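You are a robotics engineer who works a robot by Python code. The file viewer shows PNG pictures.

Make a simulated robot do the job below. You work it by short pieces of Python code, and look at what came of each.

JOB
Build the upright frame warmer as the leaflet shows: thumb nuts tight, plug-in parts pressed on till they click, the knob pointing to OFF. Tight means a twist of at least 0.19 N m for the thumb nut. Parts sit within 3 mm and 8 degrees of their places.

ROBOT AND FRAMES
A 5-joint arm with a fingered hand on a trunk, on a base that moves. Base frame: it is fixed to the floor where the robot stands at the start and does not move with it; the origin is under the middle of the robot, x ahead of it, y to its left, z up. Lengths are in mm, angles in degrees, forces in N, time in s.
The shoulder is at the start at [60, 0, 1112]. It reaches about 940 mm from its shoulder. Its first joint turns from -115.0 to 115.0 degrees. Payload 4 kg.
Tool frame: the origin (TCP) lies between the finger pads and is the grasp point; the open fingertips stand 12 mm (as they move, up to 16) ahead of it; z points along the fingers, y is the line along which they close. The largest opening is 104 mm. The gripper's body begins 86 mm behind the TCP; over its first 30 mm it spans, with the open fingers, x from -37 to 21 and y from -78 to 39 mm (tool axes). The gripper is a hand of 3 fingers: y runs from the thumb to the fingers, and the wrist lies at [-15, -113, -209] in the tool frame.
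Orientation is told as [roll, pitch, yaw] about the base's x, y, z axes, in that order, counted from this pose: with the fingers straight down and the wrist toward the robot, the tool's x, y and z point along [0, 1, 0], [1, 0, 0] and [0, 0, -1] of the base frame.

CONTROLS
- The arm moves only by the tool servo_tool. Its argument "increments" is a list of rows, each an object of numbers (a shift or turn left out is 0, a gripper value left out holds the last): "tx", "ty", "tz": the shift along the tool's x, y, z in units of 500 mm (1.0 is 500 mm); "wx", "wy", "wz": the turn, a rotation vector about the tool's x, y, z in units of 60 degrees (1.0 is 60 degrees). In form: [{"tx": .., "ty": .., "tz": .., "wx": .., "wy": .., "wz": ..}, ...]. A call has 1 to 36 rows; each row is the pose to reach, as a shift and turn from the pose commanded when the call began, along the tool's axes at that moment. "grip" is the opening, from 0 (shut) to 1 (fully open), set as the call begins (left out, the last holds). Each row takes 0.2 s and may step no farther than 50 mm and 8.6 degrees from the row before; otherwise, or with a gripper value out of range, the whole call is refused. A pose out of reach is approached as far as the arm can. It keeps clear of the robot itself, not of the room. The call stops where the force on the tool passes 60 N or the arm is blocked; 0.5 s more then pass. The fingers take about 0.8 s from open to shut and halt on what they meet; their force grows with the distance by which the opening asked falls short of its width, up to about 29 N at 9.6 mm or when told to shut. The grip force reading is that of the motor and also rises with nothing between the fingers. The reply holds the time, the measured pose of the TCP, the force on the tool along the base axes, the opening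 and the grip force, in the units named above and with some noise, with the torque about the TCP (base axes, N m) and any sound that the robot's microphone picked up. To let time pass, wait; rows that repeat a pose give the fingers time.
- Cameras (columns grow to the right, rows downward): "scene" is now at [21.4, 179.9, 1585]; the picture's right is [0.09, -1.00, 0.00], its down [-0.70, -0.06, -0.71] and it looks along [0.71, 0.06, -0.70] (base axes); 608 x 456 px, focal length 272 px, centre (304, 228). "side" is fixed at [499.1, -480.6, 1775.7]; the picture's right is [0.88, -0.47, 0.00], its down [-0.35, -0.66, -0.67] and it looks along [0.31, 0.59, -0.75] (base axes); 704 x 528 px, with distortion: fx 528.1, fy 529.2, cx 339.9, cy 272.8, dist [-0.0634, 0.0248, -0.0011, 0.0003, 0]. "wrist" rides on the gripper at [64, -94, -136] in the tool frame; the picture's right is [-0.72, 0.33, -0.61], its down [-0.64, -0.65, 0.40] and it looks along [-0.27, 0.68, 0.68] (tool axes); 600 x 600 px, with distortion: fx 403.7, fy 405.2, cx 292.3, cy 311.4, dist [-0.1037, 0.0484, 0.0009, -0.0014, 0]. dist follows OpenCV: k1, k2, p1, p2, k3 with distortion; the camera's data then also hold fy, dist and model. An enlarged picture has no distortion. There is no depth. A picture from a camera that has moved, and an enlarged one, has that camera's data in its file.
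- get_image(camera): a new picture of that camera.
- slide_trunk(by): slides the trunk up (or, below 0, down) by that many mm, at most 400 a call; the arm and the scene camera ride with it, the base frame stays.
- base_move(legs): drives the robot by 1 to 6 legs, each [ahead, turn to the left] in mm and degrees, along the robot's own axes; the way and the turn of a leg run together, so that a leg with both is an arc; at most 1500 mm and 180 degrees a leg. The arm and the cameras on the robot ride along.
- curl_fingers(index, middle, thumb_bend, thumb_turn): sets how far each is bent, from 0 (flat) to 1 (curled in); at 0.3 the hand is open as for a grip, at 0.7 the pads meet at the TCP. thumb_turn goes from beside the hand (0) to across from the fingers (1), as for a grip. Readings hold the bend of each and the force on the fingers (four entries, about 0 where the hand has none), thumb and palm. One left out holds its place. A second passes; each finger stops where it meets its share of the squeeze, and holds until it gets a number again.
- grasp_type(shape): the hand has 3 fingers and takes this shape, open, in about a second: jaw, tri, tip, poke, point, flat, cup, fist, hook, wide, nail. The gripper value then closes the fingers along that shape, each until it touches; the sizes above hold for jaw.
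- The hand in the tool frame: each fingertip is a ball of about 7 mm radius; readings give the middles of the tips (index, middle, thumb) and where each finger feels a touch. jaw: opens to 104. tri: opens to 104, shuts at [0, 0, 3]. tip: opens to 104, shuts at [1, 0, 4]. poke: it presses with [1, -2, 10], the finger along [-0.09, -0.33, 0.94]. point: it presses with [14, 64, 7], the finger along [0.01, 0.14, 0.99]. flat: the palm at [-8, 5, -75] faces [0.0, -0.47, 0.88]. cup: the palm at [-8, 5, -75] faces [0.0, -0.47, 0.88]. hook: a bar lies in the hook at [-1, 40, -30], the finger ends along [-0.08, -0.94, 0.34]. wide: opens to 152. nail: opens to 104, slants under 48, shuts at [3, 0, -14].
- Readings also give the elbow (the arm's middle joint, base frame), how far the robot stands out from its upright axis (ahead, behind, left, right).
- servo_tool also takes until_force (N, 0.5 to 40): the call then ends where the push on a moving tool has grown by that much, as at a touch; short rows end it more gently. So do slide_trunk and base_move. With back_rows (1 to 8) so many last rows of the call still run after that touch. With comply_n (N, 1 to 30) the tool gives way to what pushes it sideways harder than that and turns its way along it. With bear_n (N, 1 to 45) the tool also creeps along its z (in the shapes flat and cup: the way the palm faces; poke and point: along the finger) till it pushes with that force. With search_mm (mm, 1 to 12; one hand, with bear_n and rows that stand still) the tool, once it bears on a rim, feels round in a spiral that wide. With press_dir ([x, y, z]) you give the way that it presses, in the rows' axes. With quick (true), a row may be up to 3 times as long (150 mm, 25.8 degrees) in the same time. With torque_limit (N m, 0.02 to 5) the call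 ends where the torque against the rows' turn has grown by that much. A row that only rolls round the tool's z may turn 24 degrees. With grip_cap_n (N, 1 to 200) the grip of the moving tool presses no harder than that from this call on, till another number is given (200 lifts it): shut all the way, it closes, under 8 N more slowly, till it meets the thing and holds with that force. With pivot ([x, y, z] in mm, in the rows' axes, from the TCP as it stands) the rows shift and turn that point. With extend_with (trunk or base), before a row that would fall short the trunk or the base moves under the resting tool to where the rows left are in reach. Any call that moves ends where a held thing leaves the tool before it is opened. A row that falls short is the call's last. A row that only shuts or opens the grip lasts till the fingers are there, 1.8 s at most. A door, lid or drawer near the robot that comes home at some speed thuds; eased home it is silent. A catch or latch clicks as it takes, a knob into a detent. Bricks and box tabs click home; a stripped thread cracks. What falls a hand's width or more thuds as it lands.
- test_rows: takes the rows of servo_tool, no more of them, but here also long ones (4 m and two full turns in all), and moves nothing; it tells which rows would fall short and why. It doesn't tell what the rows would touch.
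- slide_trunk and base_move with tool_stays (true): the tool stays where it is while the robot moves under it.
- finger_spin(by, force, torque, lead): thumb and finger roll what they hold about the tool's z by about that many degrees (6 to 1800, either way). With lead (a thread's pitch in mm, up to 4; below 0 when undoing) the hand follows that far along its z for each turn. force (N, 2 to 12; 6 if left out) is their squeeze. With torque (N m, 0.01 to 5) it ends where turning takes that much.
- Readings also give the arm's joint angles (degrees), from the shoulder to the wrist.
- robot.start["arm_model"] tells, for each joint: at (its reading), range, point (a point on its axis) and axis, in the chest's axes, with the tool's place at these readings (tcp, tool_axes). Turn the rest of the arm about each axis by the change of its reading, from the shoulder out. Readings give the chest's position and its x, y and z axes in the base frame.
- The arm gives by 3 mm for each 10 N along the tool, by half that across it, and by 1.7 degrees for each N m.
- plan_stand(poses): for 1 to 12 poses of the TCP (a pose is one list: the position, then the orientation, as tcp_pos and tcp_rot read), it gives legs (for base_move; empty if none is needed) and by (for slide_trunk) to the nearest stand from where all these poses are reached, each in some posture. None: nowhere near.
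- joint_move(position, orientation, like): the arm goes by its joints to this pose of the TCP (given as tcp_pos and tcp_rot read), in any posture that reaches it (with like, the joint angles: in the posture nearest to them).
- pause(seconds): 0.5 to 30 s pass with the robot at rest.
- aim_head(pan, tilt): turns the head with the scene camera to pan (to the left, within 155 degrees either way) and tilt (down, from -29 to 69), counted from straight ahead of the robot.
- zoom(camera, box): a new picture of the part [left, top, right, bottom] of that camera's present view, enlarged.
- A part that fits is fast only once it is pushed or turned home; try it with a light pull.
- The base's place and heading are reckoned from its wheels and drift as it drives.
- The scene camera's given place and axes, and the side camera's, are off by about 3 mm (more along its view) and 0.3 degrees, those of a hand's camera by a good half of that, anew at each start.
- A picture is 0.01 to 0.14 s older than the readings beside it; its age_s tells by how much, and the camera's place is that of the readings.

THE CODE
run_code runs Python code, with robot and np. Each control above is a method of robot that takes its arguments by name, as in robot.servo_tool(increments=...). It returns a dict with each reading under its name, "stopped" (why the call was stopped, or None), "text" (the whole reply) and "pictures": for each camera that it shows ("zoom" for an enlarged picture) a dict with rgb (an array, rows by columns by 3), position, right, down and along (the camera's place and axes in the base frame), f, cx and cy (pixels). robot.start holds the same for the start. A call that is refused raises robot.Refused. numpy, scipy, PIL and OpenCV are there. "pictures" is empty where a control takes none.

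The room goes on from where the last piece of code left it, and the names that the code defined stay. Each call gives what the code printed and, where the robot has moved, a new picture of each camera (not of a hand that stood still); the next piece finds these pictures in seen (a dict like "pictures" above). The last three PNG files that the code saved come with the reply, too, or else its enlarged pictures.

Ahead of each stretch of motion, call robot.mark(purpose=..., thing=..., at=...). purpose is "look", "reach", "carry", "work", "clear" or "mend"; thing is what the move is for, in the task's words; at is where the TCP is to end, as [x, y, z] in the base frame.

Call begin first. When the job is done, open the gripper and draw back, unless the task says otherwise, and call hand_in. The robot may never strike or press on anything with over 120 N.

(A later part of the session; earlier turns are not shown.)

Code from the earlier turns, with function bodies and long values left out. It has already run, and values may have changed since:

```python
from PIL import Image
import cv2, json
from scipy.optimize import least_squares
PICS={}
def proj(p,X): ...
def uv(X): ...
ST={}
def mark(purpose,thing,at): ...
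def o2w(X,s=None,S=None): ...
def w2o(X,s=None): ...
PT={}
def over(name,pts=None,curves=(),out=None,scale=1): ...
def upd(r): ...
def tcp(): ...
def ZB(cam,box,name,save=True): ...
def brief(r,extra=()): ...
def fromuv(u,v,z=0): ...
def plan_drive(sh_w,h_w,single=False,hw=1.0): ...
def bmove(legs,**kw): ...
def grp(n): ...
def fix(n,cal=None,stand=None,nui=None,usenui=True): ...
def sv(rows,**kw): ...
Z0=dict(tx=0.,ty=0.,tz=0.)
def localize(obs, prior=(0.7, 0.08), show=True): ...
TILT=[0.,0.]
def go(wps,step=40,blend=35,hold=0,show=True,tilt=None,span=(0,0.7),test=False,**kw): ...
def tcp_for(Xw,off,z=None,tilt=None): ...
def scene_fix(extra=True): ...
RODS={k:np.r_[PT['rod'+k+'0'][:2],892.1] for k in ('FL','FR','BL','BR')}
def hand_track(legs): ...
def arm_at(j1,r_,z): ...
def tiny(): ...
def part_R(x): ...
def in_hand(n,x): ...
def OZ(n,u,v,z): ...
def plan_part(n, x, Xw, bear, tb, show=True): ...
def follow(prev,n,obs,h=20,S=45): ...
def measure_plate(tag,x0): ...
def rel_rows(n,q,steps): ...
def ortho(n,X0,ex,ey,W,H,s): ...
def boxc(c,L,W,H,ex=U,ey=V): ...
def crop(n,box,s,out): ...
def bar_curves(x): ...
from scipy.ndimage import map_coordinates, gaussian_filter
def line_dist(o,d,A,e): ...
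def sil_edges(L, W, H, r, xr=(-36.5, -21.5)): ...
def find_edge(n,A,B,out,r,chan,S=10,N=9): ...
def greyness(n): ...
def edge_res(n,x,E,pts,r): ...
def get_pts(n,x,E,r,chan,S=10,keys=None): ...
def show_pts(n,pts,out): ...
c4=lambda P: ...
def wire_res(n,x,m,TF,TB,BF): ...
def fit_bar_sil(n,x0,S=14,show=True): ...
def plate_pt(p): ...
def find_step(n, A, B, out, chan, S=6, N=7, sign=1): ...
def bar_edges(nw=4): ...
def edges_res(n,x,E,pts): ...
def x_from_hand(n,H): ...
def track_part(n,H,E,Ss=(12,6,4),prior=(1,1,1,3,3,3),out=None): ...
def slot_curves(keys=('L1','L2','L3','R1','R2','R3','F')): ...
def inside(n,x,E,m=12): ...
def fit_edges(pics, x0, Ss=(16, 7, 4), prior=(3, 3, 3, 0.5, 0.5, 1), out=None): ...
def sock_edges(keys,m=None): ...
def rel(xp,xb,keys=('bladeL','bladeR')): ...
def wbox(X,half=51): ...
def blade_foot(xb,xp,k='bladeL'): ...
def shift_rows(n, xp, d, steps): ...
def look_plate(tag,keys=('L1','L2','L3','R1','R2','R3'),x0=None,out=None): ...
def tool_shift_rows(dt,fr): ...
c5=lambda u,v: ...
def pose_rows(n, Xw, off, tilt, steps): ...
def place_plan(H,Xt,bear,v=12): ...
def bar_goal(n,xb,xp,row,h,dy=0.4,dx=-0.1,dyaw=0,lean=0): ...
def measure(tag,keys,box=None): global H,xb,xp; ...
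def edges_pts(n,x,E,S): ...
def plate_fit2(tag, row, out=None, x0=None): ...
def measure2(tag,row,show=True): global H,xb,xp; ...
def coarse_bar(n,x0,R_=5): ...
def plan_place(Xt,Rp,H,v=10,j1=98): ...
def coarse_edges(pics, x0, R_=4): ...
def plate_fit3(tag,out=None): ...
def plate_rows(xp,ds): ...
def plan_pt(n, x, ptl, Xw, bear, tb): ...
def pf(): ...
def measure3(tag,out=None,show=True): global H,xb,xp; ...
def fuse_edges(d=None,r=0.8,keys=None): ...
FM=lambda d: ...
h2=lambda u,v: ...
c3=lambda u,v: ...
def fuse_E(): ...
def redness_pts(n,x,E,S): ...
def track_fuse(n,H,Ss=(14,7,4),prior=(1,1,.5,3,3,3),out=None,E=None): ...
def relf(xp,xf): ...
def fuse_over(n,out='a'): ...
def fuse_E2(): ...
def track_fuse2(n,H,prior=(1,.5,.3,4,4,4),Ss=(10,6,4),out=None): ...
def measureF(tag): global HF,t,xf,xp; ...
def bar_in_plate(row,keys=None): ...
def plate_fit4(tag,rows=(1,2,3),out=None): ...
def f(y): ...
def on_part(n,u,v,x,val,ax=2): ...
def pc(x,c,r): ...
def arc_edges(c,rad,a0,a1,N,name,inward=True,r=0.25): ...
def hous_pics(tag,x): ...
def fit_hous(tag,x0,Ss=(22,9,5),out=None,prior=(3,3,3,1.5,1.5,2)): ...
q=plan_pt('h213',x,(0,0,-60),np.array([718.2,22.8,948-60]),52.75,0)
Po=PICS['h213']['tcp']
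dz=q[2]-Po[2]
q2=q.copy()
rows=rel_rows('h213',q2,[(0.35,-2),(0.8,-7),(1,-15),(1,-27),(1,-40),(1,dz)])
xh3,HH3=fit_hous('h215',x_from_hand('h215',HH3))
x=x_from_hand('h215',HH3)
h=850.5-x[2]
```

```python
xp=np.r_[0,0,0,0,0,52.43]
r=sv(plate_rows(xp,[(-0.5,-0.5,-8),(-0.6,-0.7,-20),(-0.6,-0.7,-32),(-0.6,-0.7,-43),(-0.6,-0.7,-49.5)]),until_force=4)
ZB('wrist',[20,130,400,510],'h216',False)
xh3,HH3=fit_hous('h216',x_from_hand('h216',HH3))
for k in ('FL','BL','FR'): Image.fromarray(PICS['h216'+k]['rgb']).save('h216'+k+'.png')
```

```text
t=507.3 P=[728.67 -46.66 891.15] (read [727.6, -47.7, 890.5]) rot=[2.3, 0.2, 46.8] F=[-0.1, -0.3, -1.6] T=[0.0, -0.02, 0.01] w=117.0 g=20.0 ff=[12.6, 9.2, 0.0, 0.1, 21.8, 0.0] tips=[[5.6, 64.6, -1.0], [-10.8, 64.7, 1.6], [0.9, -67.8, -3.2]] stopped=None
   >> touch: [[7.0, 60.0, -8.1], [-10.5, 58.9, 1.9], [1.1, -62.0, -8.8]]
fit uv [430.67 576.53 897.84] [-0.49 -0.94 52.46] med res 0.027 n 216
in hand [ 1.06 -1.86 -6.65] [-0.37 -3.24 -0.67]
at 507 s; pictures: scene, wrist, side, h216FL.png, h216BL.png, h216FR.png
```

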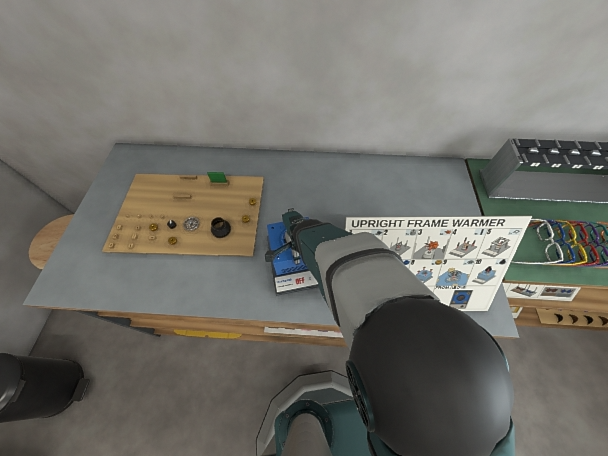

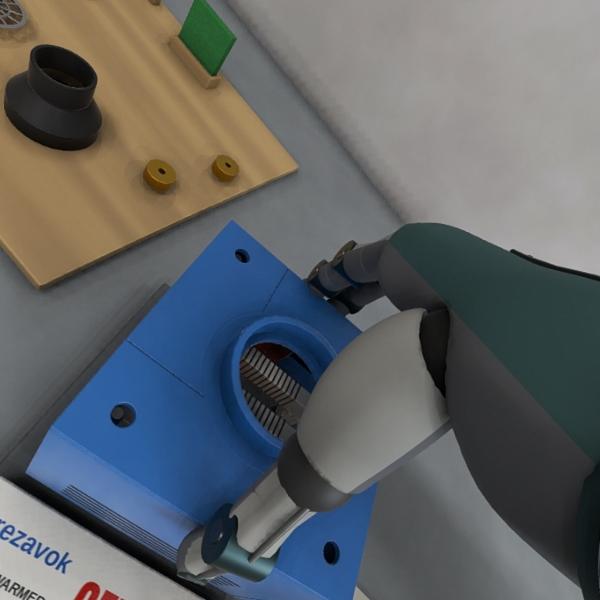

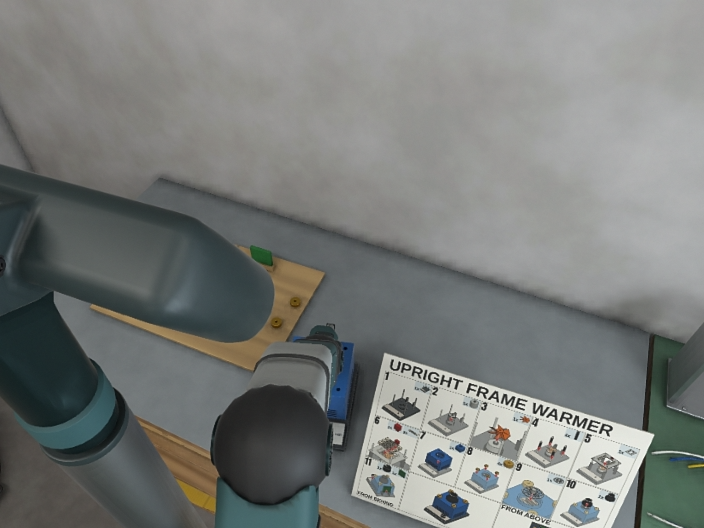

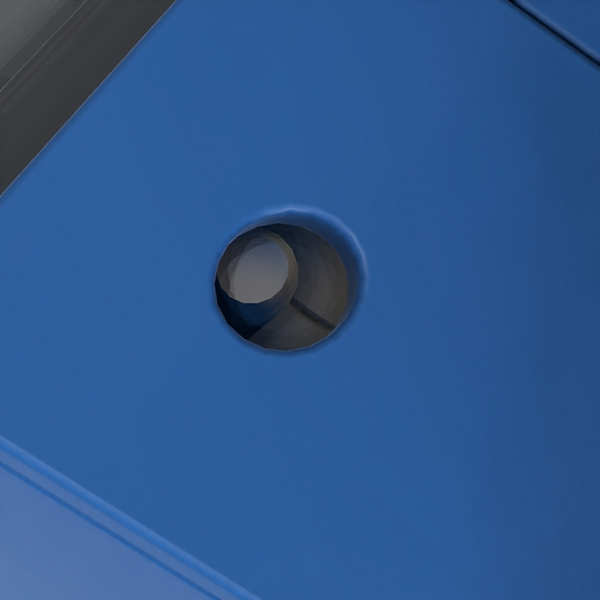

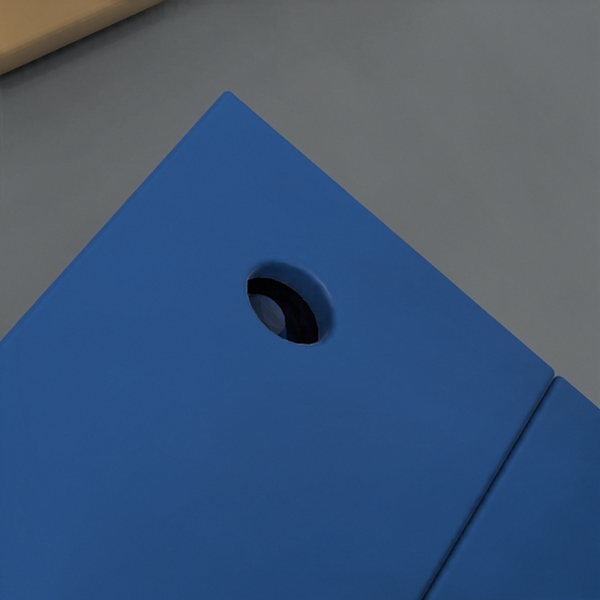

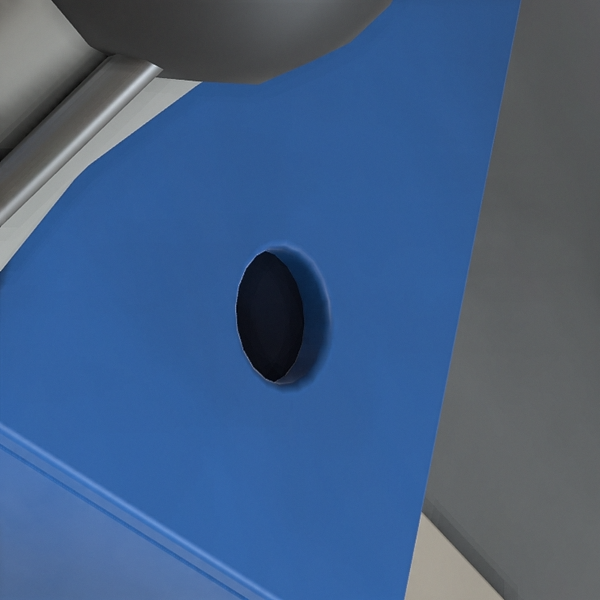

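```python
x=xh3; R=part_R(x)
for dz in (-0.7,0,0.7):
  for n,p,c in (('h216FL',(258.5,270),(-46,-46)),('h216BL',(266,316),(-46,46))):
    X=OZ(n,*p,892.1+dz); print(dz,n,((X-x[:3])@R-[*c,0]).round(2))
for k in RODS: print(k,((np.r_[RODS[k][:2],892.1]-x[:3])@R).round(2))
crop('h216BL',(220,250,340,370),5,'c216')
```

```text
-0.7 h216FL [-1.38  1.53 -6.04]
-0.7 h216BL [-0.54  2.12 -5.27]
0 h216FL [-1.42  1.28 -5.34]
0 h216BL [-0.58  1.41 -4.57]
0.7 h216FL [-1.45  1.03 -4.64]
0.7 h216BL [-0.62  0.69 -3.88]
FL [-46.12 -48.17  -5.39]
FR [ 45.85 -48.2   -6.9 ]
BL [-46.1   43.85  -4.61]
BR [45.93 43.77 -6.12]
at 507 s; pictures: c216.png
```

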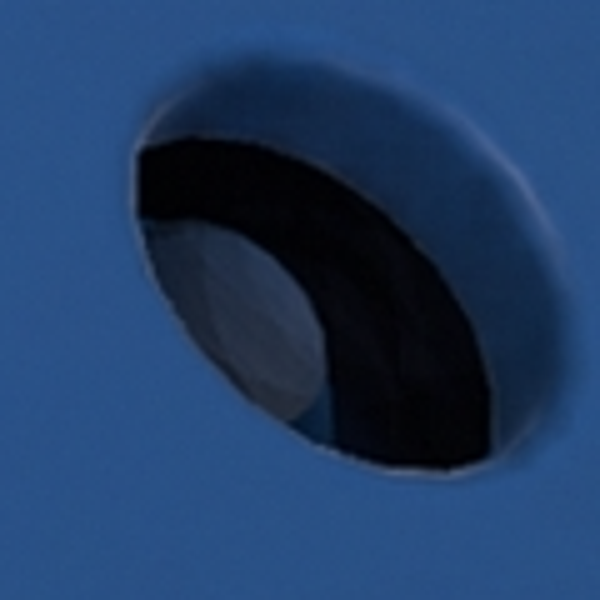

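```python
r=sv(plate_rows(xp,[(-1.0,1.0,-0.3),(-1.0,1.0,-1.2),(-1.0,1.0,-3),(-1.0,1.0,-6),(-1.0,1.0,-10),(-1.0,1.0,-14),(-1.0,1.0,-16),(-1.0,1.0,-17.5),(-1.0,1.0,-19),(-1.0,1.0,-20)]),until_force=4)
ZB('wrist',[20,130,400,510],'h217',False)
xh3,HH3=fit_hous('h217',x_from_hand('h217',HH3))
for k in ('FL','BL','FR'): Image.fromarray(PICS['h217'+k]['rgb']).save('h217'+k+'.png')
```

```text
t=510.0 P=[727.41 -47.06 874.33] (read [728.1, -45.8, 874.7]) rot=[2.3, -0.1, 46.9] F=[-0.4, -0.9, -1.2] T=[0.08, -0.03, -0.01] w=117.0 g=20.2 ff=[12.6, 9.4, 0.0, 0.0, 22.3, 0.0] tips=[[5.6, 64.6, -1.0], [-10.8, 64.7, 1.6], [0.9, -67.8, -3.2]] stopped=stopped in row 10: the force on the tool changed by as much as was asked; the commanded pose now lies on the row's line, as far along as the tool got
   >> touch: [[6.7, 60.1, -8.0], [-10.8, 59.2, 2.5], [0.2, -61.3, -9.3]]
   >> stopped in row 10: the force on the tool changed by as much as was asked; the commanded pose now lies on the row's line, as far along as the tool got
fit uv [430.38 575.64 880.85] [-0.46  0.17 52.41] med res 0.052 n 212
in hand [ 0.93 -1.46 -6.49] [-0.52 -2.16 -0.79]
at 510 s; pictures: scene, wrist, side, h217FL.png, h217BL.png, h217FR.png
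```

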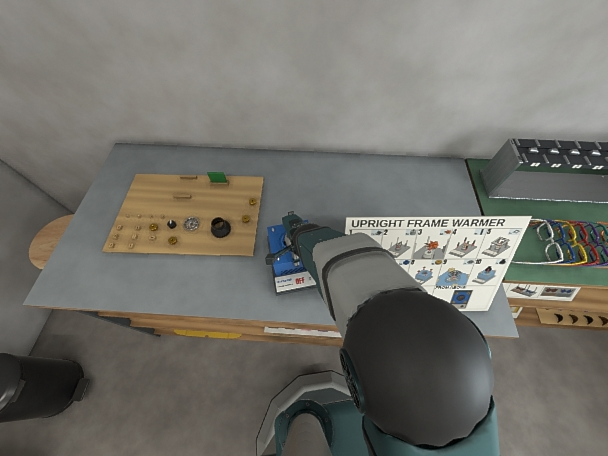

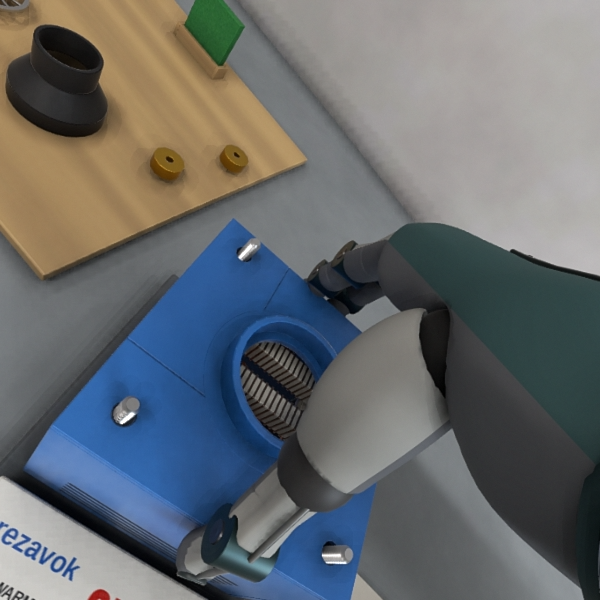

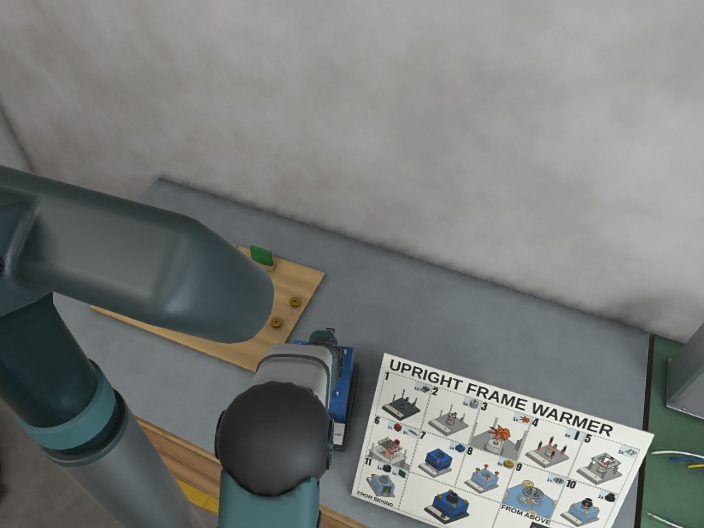

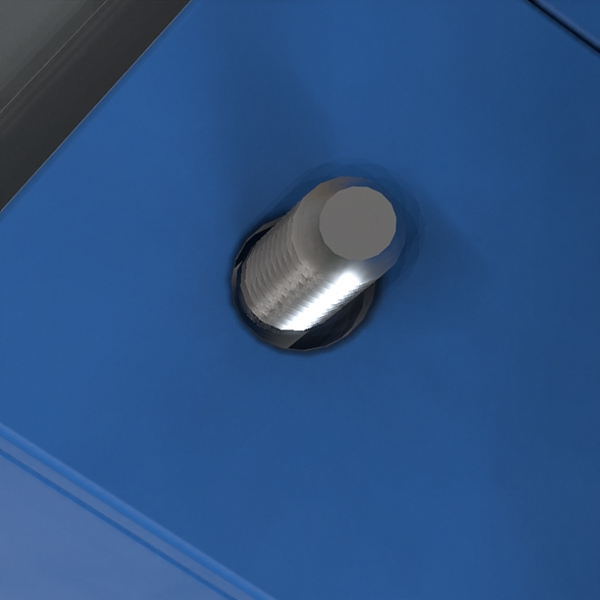

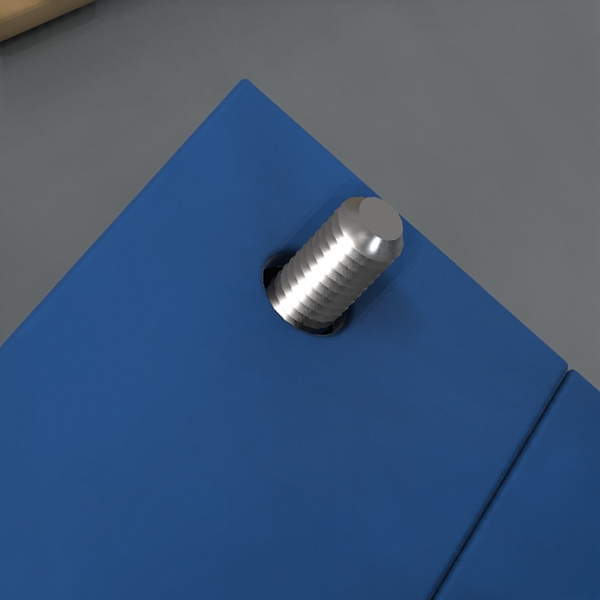

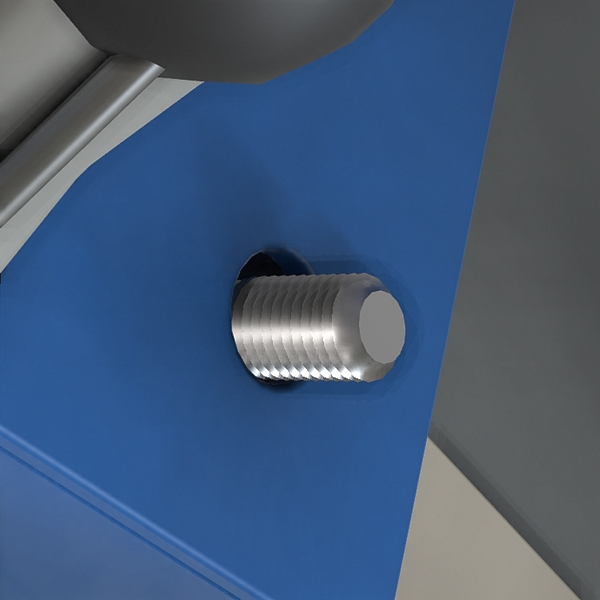

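```python
ZB('wrist',[140,110,260,230],'w218n34',True)
Image.fromarray(PICS['w208nut1']['rgb']).save('a.png')
ZB('side',[410,440,530,528],'leaf8',True)
print([k for k in PICS if 'leaf' in k])
```

```text
['leaf6', 'leaf7', 'leaf8']
at 510 s; pictures: w218n34.png, a.png, leaf8.png
```

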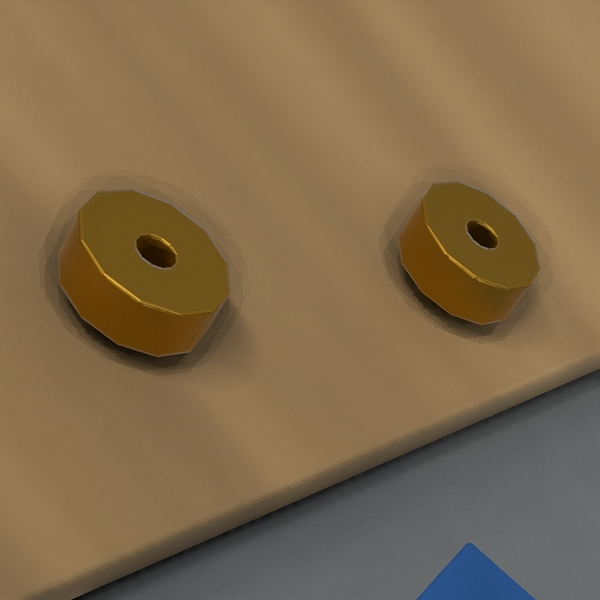

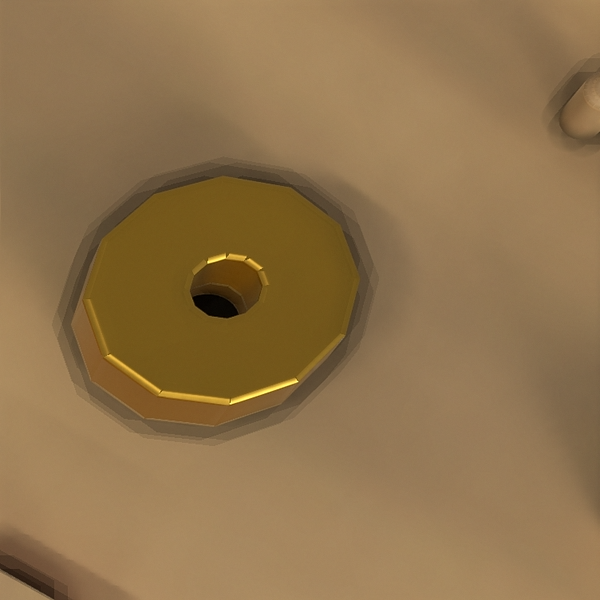

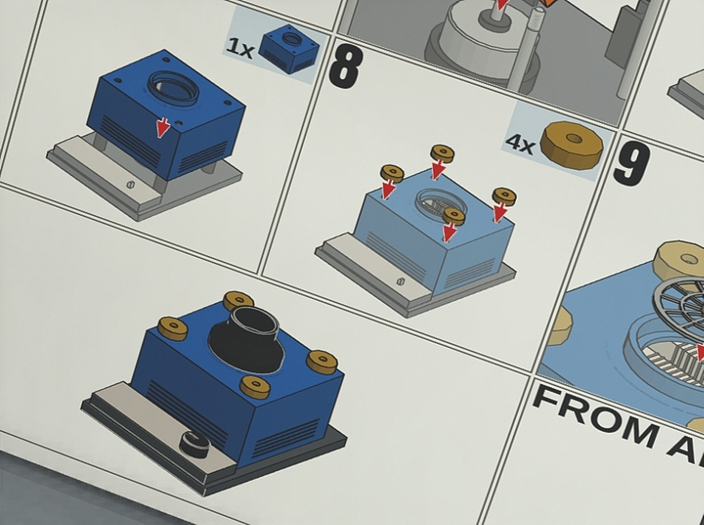

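```python
n='w208nut1'
V_=[(86,299),(108,356),(161,392),(230,403),(298,381),(346,334),(360,278),(340,218),(287,185),(221,175),(155,197),(104,240)]
P=np.array([OZ(n,*p,799.5) for p in V_]); c=P.mean(0); print(c,uv(c),np.linalg.norm(P-c,axis=1).round(2),np.degrees(np.arctan2(*(P-c)[:,[1,0]].T)).round(1))
H_=np.array([OZ(n,*p,799.5) for p in [(191,288),(268,285),(230,255),(228,318)]]); print((H_-c).round(2))
# height of disc: bottom vertices
for i,p in ((0,(71,322)),(1,(91,381)),(2,(147,418)),(3,(215,427))):
    best=min(np.arange(780,799,.05),key=lambda z: np.linalg.norm(proj(fix(n),np.r_[P[i,:2],z])-p)); print(i,best)
n='w218n34'
V3=[(78,213),(82,241),(104,276),(140,303),(181,315),(214,310),(230,286),(225,255),(203,224),(168,201),(130,190),(96,192)]
P=np.array([OZ(n,*p,799.5) for p in V3]); c=P.mean(0); print(c,uv(c),np.linalg.norm(P-c,axis=1).round(2),np.degrees(np.arctan2(*(P-c)[:,[1,0]].T)).round(1))
for i,p in ((1,(59,285)),(2,(81,320)),(3,(118,346)),(4,(158,357)),(5,(192,352))):
    best=min(np.arange(780,799,.05),key=lambda z: np.linalg.norm(proj(fix(n),np.r_[P[i,:2],z])-p)); print(i,best)
im=PICS['w218n34']['rgb'][150:400,20:270].astype(float); Image.fromarray(np.uint8(255*(im/255)**0.5)).resize((750,750),Image.BICUBIC).save('b.png')
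```

```text
[494.79 436.12 799.5 ] [-30.99 658.83 799.5 ] [12.28 12.23 12.16 12.45 12.47 12.48 12.42 12.78 12.44 12.46 12.08 12.26] [ 170.2 -159.6 -130.3 -100.8  -71.1  -40.5  -11.1   21.9   51.3   80.5  110.4  140.2]
[[-3.13  0.77  0.  ]
 [ 3.65 -0.8   0.  ]
 [ 0.99  3.36  0.  ]
 [-0.62 -3.32  0.  ]]
0 789.949999999991
1 788.4499999999923
2 788.5499999999922
3 789.1999999999916
[712.02 227.61 799.5 ] [267.55 697.99 799.5 ] [12.3  12.21 12.63 12.82 12.58 12.53 12.43 12.69 12.93 12.38 11.91 12.2 ] [ 169.4 -163.7 -132.9 -104.3  -74.3  -43.8  -10.1   20.3   48.6   76.7  106.7  137.6]
1 789.4499999999914
2 789.3499999999915
3 789.5499999999913
4 789.5499999999913
5 789.5999999999913
at 510 s; pictures: b.png
```

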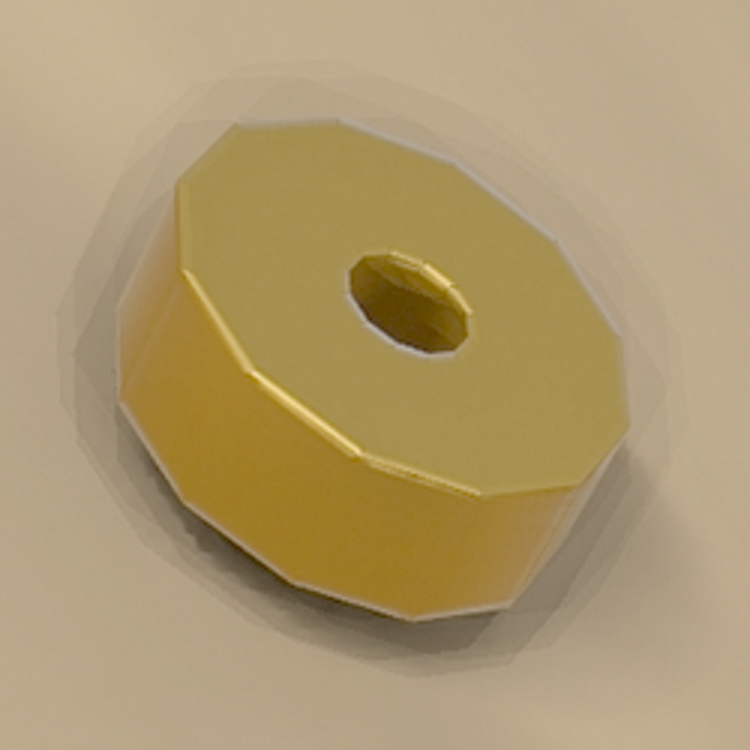

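```python
Image.fromarray(PICS['w208knob']['rgb']).save('a.png')
ZB('side',[345,435,433,501],'leaf11',True)
ZB('side',[520,470,640,528],'leaf10',True)
```

```text
at 510 s; pictures: a.png, leaf11.png, leaf10.png
```

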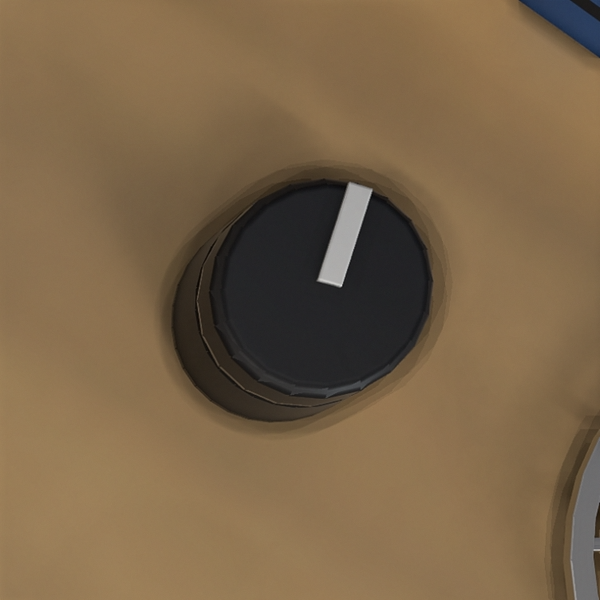

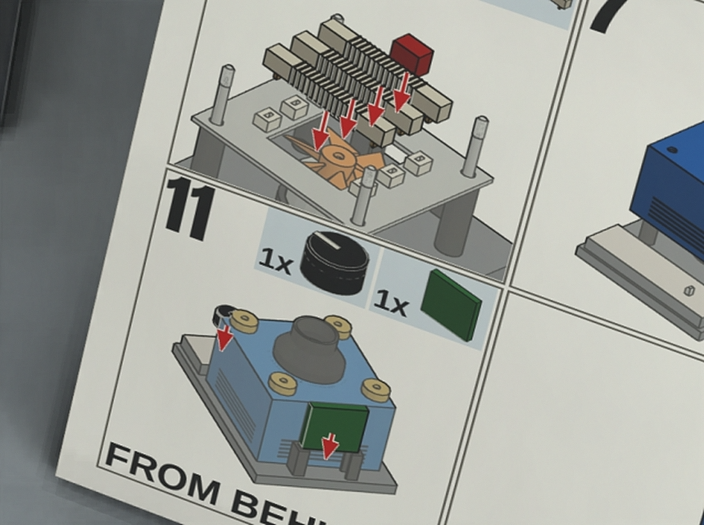

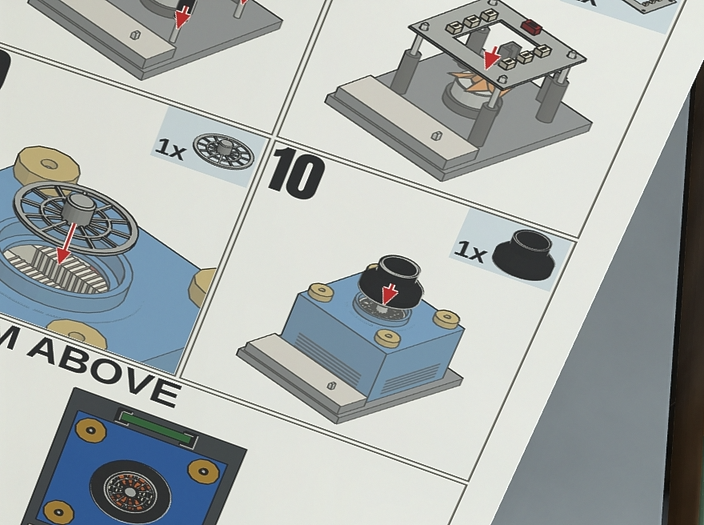

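```python
XH=xh3.copy()
Pn=arm_at(97.5,668,932)
mark('clear','housing',Pn)
r=sv([Z0,Z0],grip=0.93)
P0=tcp()
r=go([P0+[0,0,48],Pn],step=30,blend=25,tilt=[0,0],span=(0.3,1.0))
r=upd(robot.grasp_type(shape='tip')); brief(r,['bend'])
ZB('wrist',[0,0,600,600],'w219',False)
```

```text
t=511.2 P=[729.23 -47.45 873.57] (read [728.1, -49.0, 873.7]) rot=[2.3, 0.0, 46.9] F=[-0.3, 0.4, 0.2] T=[0.01, 0.03, 0.02] w=141.7 g=0.1 ff=[0.0, 0.0, 0.0, 0.0, 0.1, 0.1] tips=[[6.4, 78.3, -9.6], [-11.3, 78.2, -8.8], [0.3, -79.4, -9.3]] stopped=None
   >> mean force: [0.15, -0.04, -0.02]
t=512.7 P=[774.3   -1.31 933.05] (read [773.5, 0.6, 934.1]) rot=[0.0, 0.0, 49.9] F=[-0.2, -0.2, 0.2] T=[0.01, 0.0, 0.02] w=142.8 g=0.0 ff=[0.1, 0.1, 0.1, 0.1, 0.0, 0.0] tips=[[6.7, 76.9, -10.3], [-11.3, 78.2, -8.8], [-0.2, -77.7, -10.9]] stopped=None
   err [-0.9  -2.37  1.05]
t=513.6 P=[774.11  -1.37 932.77] (read [773.4, 0.6, 933.9]) rot=[0.0, -0.1, 49.8] F=[0.8, -0.5, -0.1] T=[-0.01, -0.02, -0.04] w=95.8 g=0.0 ff=[0.0, 0.0, 0.0, 0.0, 0.0, 0.0] tips=[[-0.7, 59.4, 2.1], [-9.1, -3.5, -44.5], [-0.8, -61.1, 0.1]] stopped=None bend=[0.3, 0.91, 0.19, 0.97]
at 514 s; pictures: scene, wrist, side, 1599_zoom.png
```

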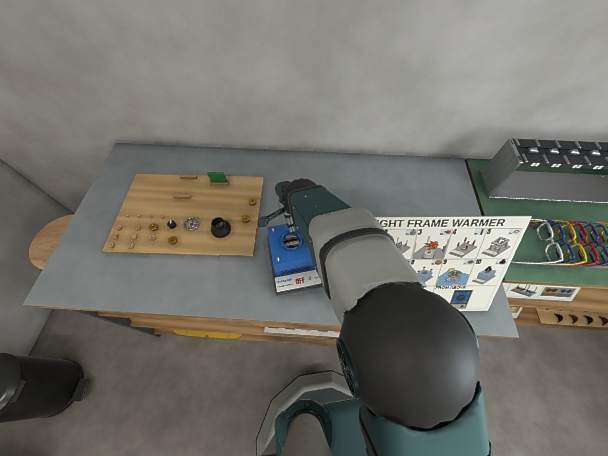

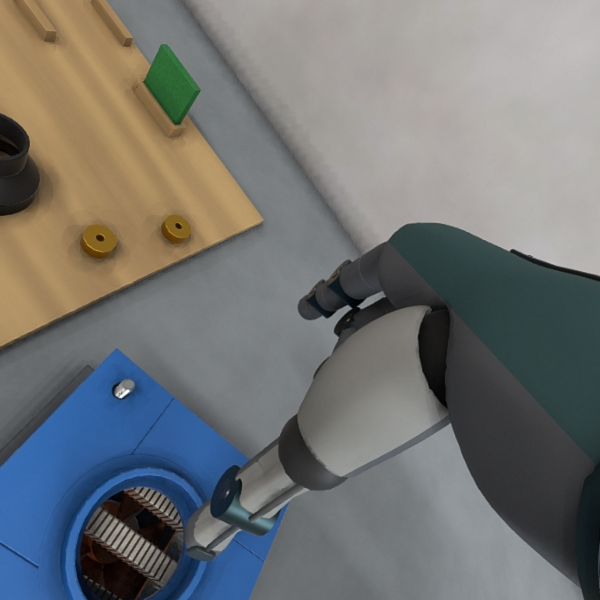

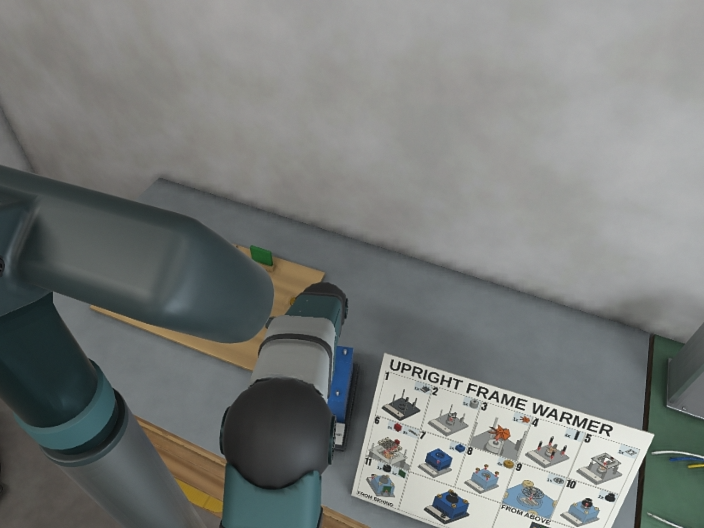

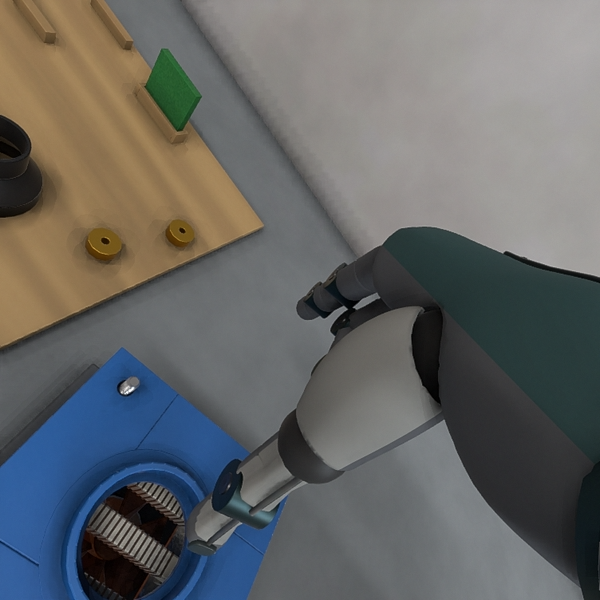

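```python
NUT={1:np.array([494.3,435.8,799.5]),2:PT['nut2'].copy(),3:np.array([712.2,228.2,799.5]),4:PT['nut4'].copy()}
sh=fromuv(175,20,0); d=NUT[1]-sh; az=np.degrees(np.arctan2(d[1],d[0])); rr=np.linalg.norm(d[:2]); print(az,rr)
j1=-ST['joint angles'][0]; hw=az-np.degrees(np.arcsin(15.1/rr))-j1; print(j1,hw)
lg=plan_drive(sh,hw); print(hand_track(lg))
```

```text
56.59234222970631 670.6848546618743
97.5 -42.19774114184005
legs [[-228.9, -21.98], [-228.9, 21.17]] end heading -48.5 centre uv [115.77  10.51] max v 18.3
[[422. 646.]
 [428. 650.]
 [434. 653.]
 [441. 656.]
 [324. 672.]
 [206. 677.]
 [ 88. 670.]
 [-29. 653.]]
at 514 s; pictures: none, as the robot has not moved
```

```python
mark('reach','thumb nut',w2o(NUT[1]))
r=bmove(lg)
scene_fix()
print(uv(o2w(tcp())))
```

```text
t=517.2 P=[552.62 373.44 932.79] (read [552.6, 373.8, 932.7]) rot=[0.1, 0.1, 48.7] F=[0.7, -0.1, -0.8] T=[0.04, -0.02, 0.02] w=101.9 g=0.1 ff=[0.1, 0.1, 0.0, 0.0, 0.1, 0.0] tips=[[-0.7, 59.4, 2.1], [-9.5, -4.2, -46.4], [0.5, -60.3, 1.2]] stopped=None joint angles=[-97.6, 42.1, 0.0, 87.4, 0.0, 13.5, 0.1] robot x, y, heading=[86.1, -94.7, -48.6]
   shoulder uv [ 186.57   19.81 1111.29] heading -48.72190491881328
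stand [-42.27  64.86   6.66] n 5 res {'bBL': 1.1, 'fholder': 0.7, 'nut4': 0.4, 'Brez': 1.9, 'OFF': 1.7}
   shoulder uv [ 178.46   18.85 1111.29] heading -42.06
[-30.15 652.73 932.79]
at 517 s; pictures: scene, wrist, side, 1604_zoom.png, 1606_zoom.png
```

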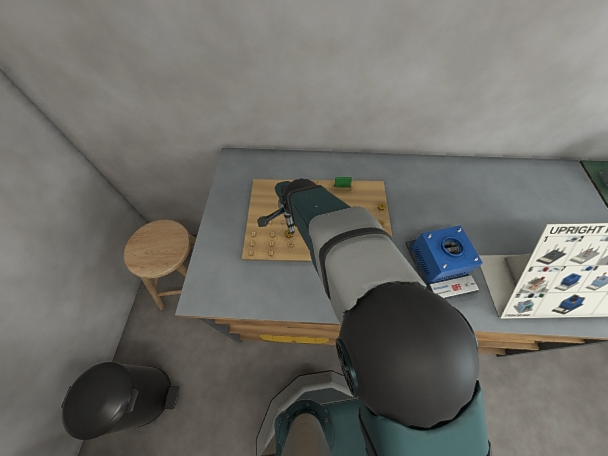

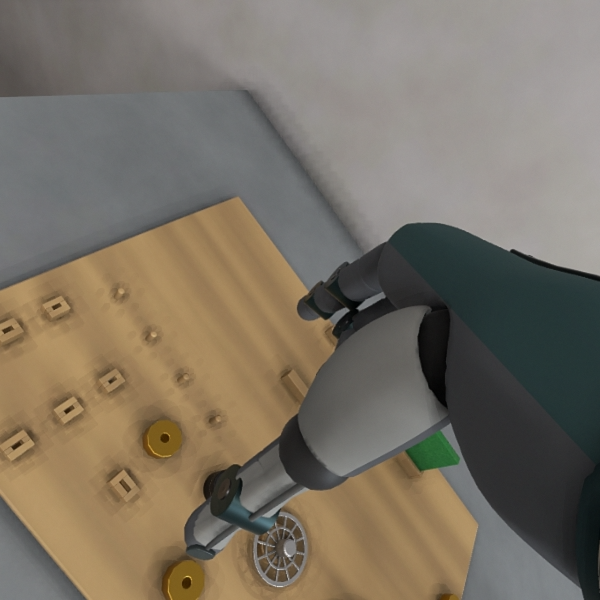

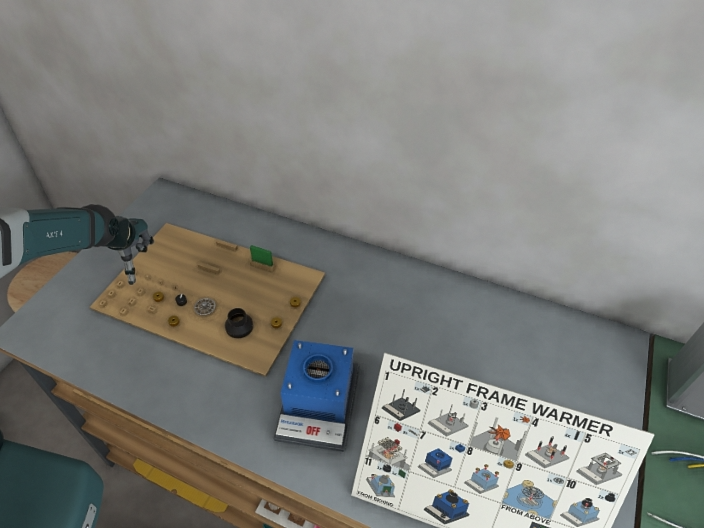

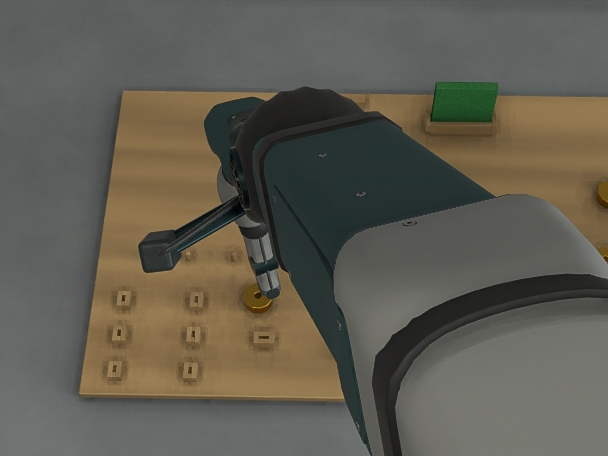

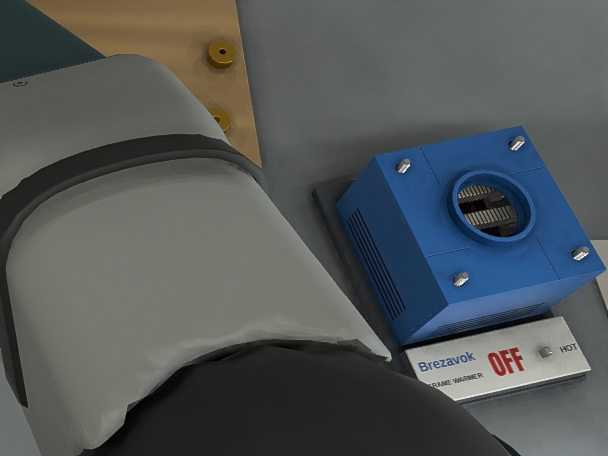

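```python
NR=12.42; NH=10.0
def nut_pts(x,h=0,r=NR):
    a=np.radians(15+30*np.arange(13)); return x[:3]+np.c_[r*np.cos(a),r*np.sin(a),np.full(13,-h)]@part_R(x).T
def nut_curves(x): return [nut_pts(x),nut_pts(x,NH),nut_pts(x,0,3.4)]
def brass(im):
    im=im.astype(float); s=im.sum(-1)+1; return (im[...,0]+im[...,1]-2*im[...,2])/s
ZB('wrist',wbox(NUT[1]),'n220',True)
x=np.r_[NUT[1],0,0,34.5]
over('n220',curves=nut_curves(x))
b=brass(PICS['n220']['rgb']); Image.fromarray(np.uint8(np.clip(b,0,1)*255)).save('b.png')
```

```text
at 517 s; pictures: n220.png, n220_o.png, b.png
```

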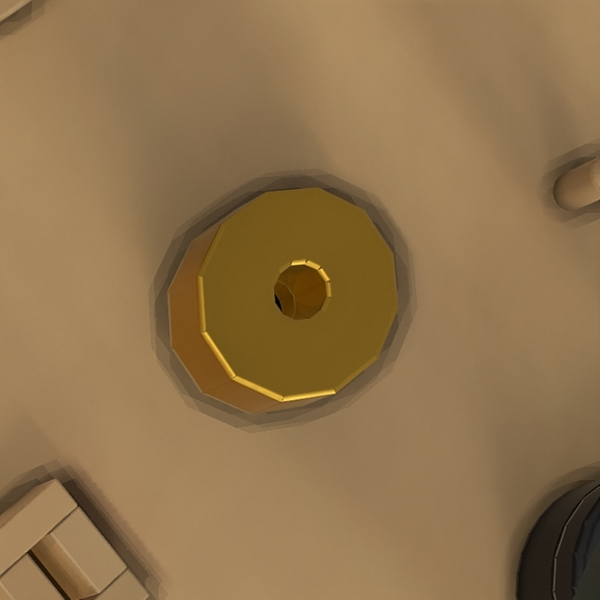

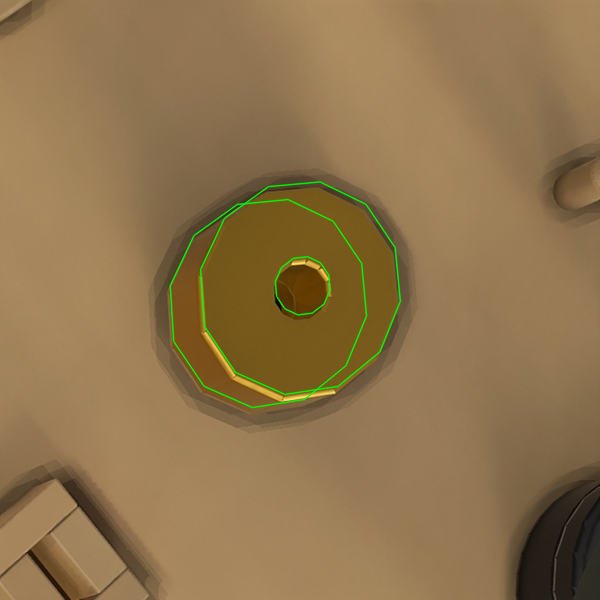

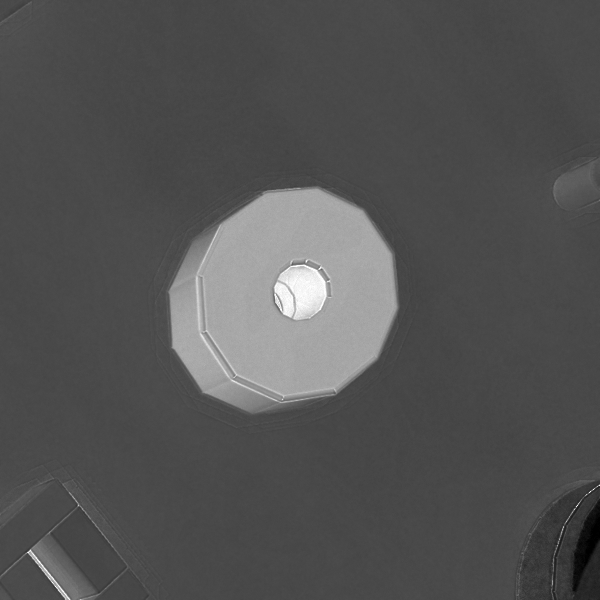

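```python
from scipy.spatial import ConvexHull
from scipy import ndimage as ndi
def nut_contour(n,x,thr=0.42):
    b=gaussian_filter(brass(PICS[n]['rgb']),0.8); m=b>thr; lab,k=ndi.label(m)
    hull=proj(fix(n),np.r_[nut_pts(x),nut_pts(x,NH)]); hm=np.zeros(m.shape,np.uint8); cv2.fillConvexPoly(hm,cv2.convexHull(hull.astype(np.int32)),1)
    cnt=np.bincount(lab[hm>0],minlength=k+1); cnt[0]=0; keep=np.isin(lab,np.where(cnt>200)[0]); keep=ndi.binary_fill_holes(ndi.binary_closing(keep,iterations=2))
    s=4; big=cv2.resize(np.where(ndi.binary_dilation(keep,iterations=2),np.where(ndi.binary_erosion(keep,iterations=2),1,b),0).astype(np.float32),None,fx=s,fy=s,interpolation=cv2.INTER_LINEAR)>thr
    cs,_=cv2.findContours(big.astype(np.uint8),cv2.RETR_EXTERNAL,cv2.CHAIN_APPROX_NONE)
    P=np.concatenate([c[::10,0] for c in cs if len(c)>100]); P=(P+.5)/s-.5
    return P[(P.min(1)>3)&(P.max(1)<596)]
def hull_d(q,Xs,P):
    eq=ConvexHull(proj(q,Xs)).equations; return (P@eq[:,:2].T+eq[:,2]).max(1)
def fit_nut(n,x0,prior=(3,3,3,5,5,10),out=None,thr=0.42,free=False,show=True):
    q=fix(n); P=nut_contour(n,x0,thr); x0=np.array(x0,float); best=None
    def res(y,sc):
        r_,h_=(y[6],y[7]) if free else (NR,NH)
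        d=hull_d(q,np.r_[nut_pts(y,0,r_)[:12],nut_pts(y,h_,r_)[:12]],P)/sc
        d=np.where(d<0,-np.sqrt(np.log1p(d*d)),np.sqrt(2*(np.sqrt(1+d*d)-1))*1.0)
        return np.r_[d*0.5,(y[:6]-x0)/np.array(prior)]
    for db in (0,10,-10):
        y=np.r_[x0+[0,0,0,0,0,db],[NR,NH] if free else []]
        for sc in (6,2,0.7): s=least_squares(res,y,args=(sc,),x_scale=[1,1,1,3,3,5]+[1,1]*free); y=s.x
        if best is None or s.cost<best.cost: best=s
    y=best.x; r_,h_=(y[6],y[7]) if free else (NR,NH); d=hull_d(q,np.r_[nut_pts(y,0,r_)[:12],nut_pts(y,h_,r_)[:12]],P)
    if show: print('nut',y[:3].round(2),'tilt',y[3:5].round(1),'bearing',y[5].round(1),y[6:].round(2),'inliers',(np.abs(d)<1).sum(),'/',len(d))
    if out: over(n,curves=nut_curves(y),out=out)
    return y[:6]
for n,X,b in (('n220',NUT[1],34.5),('w208nut1',NUT[1],34.5),('w208nut2',NUT[2],30),('w218n34',NUT[3],31.5),('w218n34',NUT[4],30)):
    fit_nut(n,np.r_[X,0,0,b],prior=(3,3,.01,.01,.01,10),free=True)
x=fit_nut('n220',np.r_[NUT[1],0,0,34.5],prior=(3,3,.3,.2,.2,10),out='o')
```

```text
nut [493.96 435.1  799.5 ] tilt [-0. -0.] bearing 34.3 [12.52  9.26] inliers 199 / 260
nut [494.77 436.18 799.5 ] tilt [ 0. -0.] bearing 34.5 [12.44 10.04] inliers 238 / 303
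nut [505.91 347.42 799.48] tilt [ 0. -0.] bearing 23.6 [12.5   9.08] inliers 233 / 320
nut [712.07 227.32 799.5 ] tilt [-0. -0.] bearing 30.5 [12.13 10.86] inliers 123 / 192
nut [775.72 260.55 799.45] tilt [ 0. -0.] bearing 30.7 [12.25 10.42] inliers 114 / 155
nut [494.12 435.17 799.47] tilt [-0. -0.] bearing 34.4 [] inliers 183 / 260
at 517 s; pictures: o.png
```

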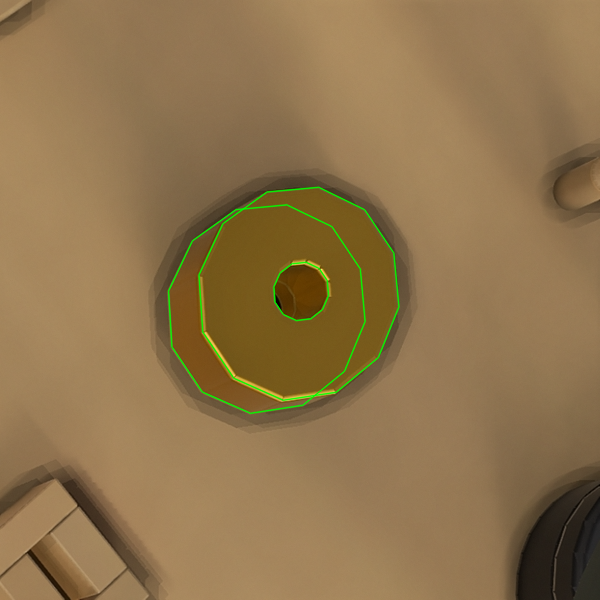

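```python
NUT[1]=x[:3].copy(); XN={1:x.copy()}
P=tcp_for(NUT[1],[0.5,0,0],z=826)
r=go([P+[0,0,40],P],step=35,grip=0.38,hold=1)
ZB('wrist',wbox(NUT[1]),'n221',False)
x=fit_nut('n221',XN[1],prior=(3,3,.5,.2,.2,2),out='o')
print(in_hand('n221',x)[0], ST['fingertips'])
ZB('wrist',[140,330,340,530],'n221b',True)
```

```text
t=518.8 P=[558.42 375.79 826.34] (read [557.2, 376.6, 827.5]) rot=[0.0, 0.1, 48.7] F=[0.0, -0.3, 0.1] T=[0.01, 0.0, -0.01] w=38.6 g=0.2 ff=[0.0, 0.0, 0.0, 0.0, 0.0, 0.0] tips=[[0.0, 24.0, 3.7], [-7.9, -3.7, -46.8], [-0.1, -28.3, 2.3]] stopped=None
   err [ 1.48 -0.41  0.34]
nut [495.43 434.74 798.89] tilt [-0.3  0.1] bearing 34.4 [] inliers 186 / 361
[ 0.61 -0.26 27.45] [[0.0, 24.0, 3.7], [-7.9, -3.7, -46.8], [-0.1, -28.3, 2.3]]
at 519 s; pictures: scene, wrist, side, o.png, n221b.png
```

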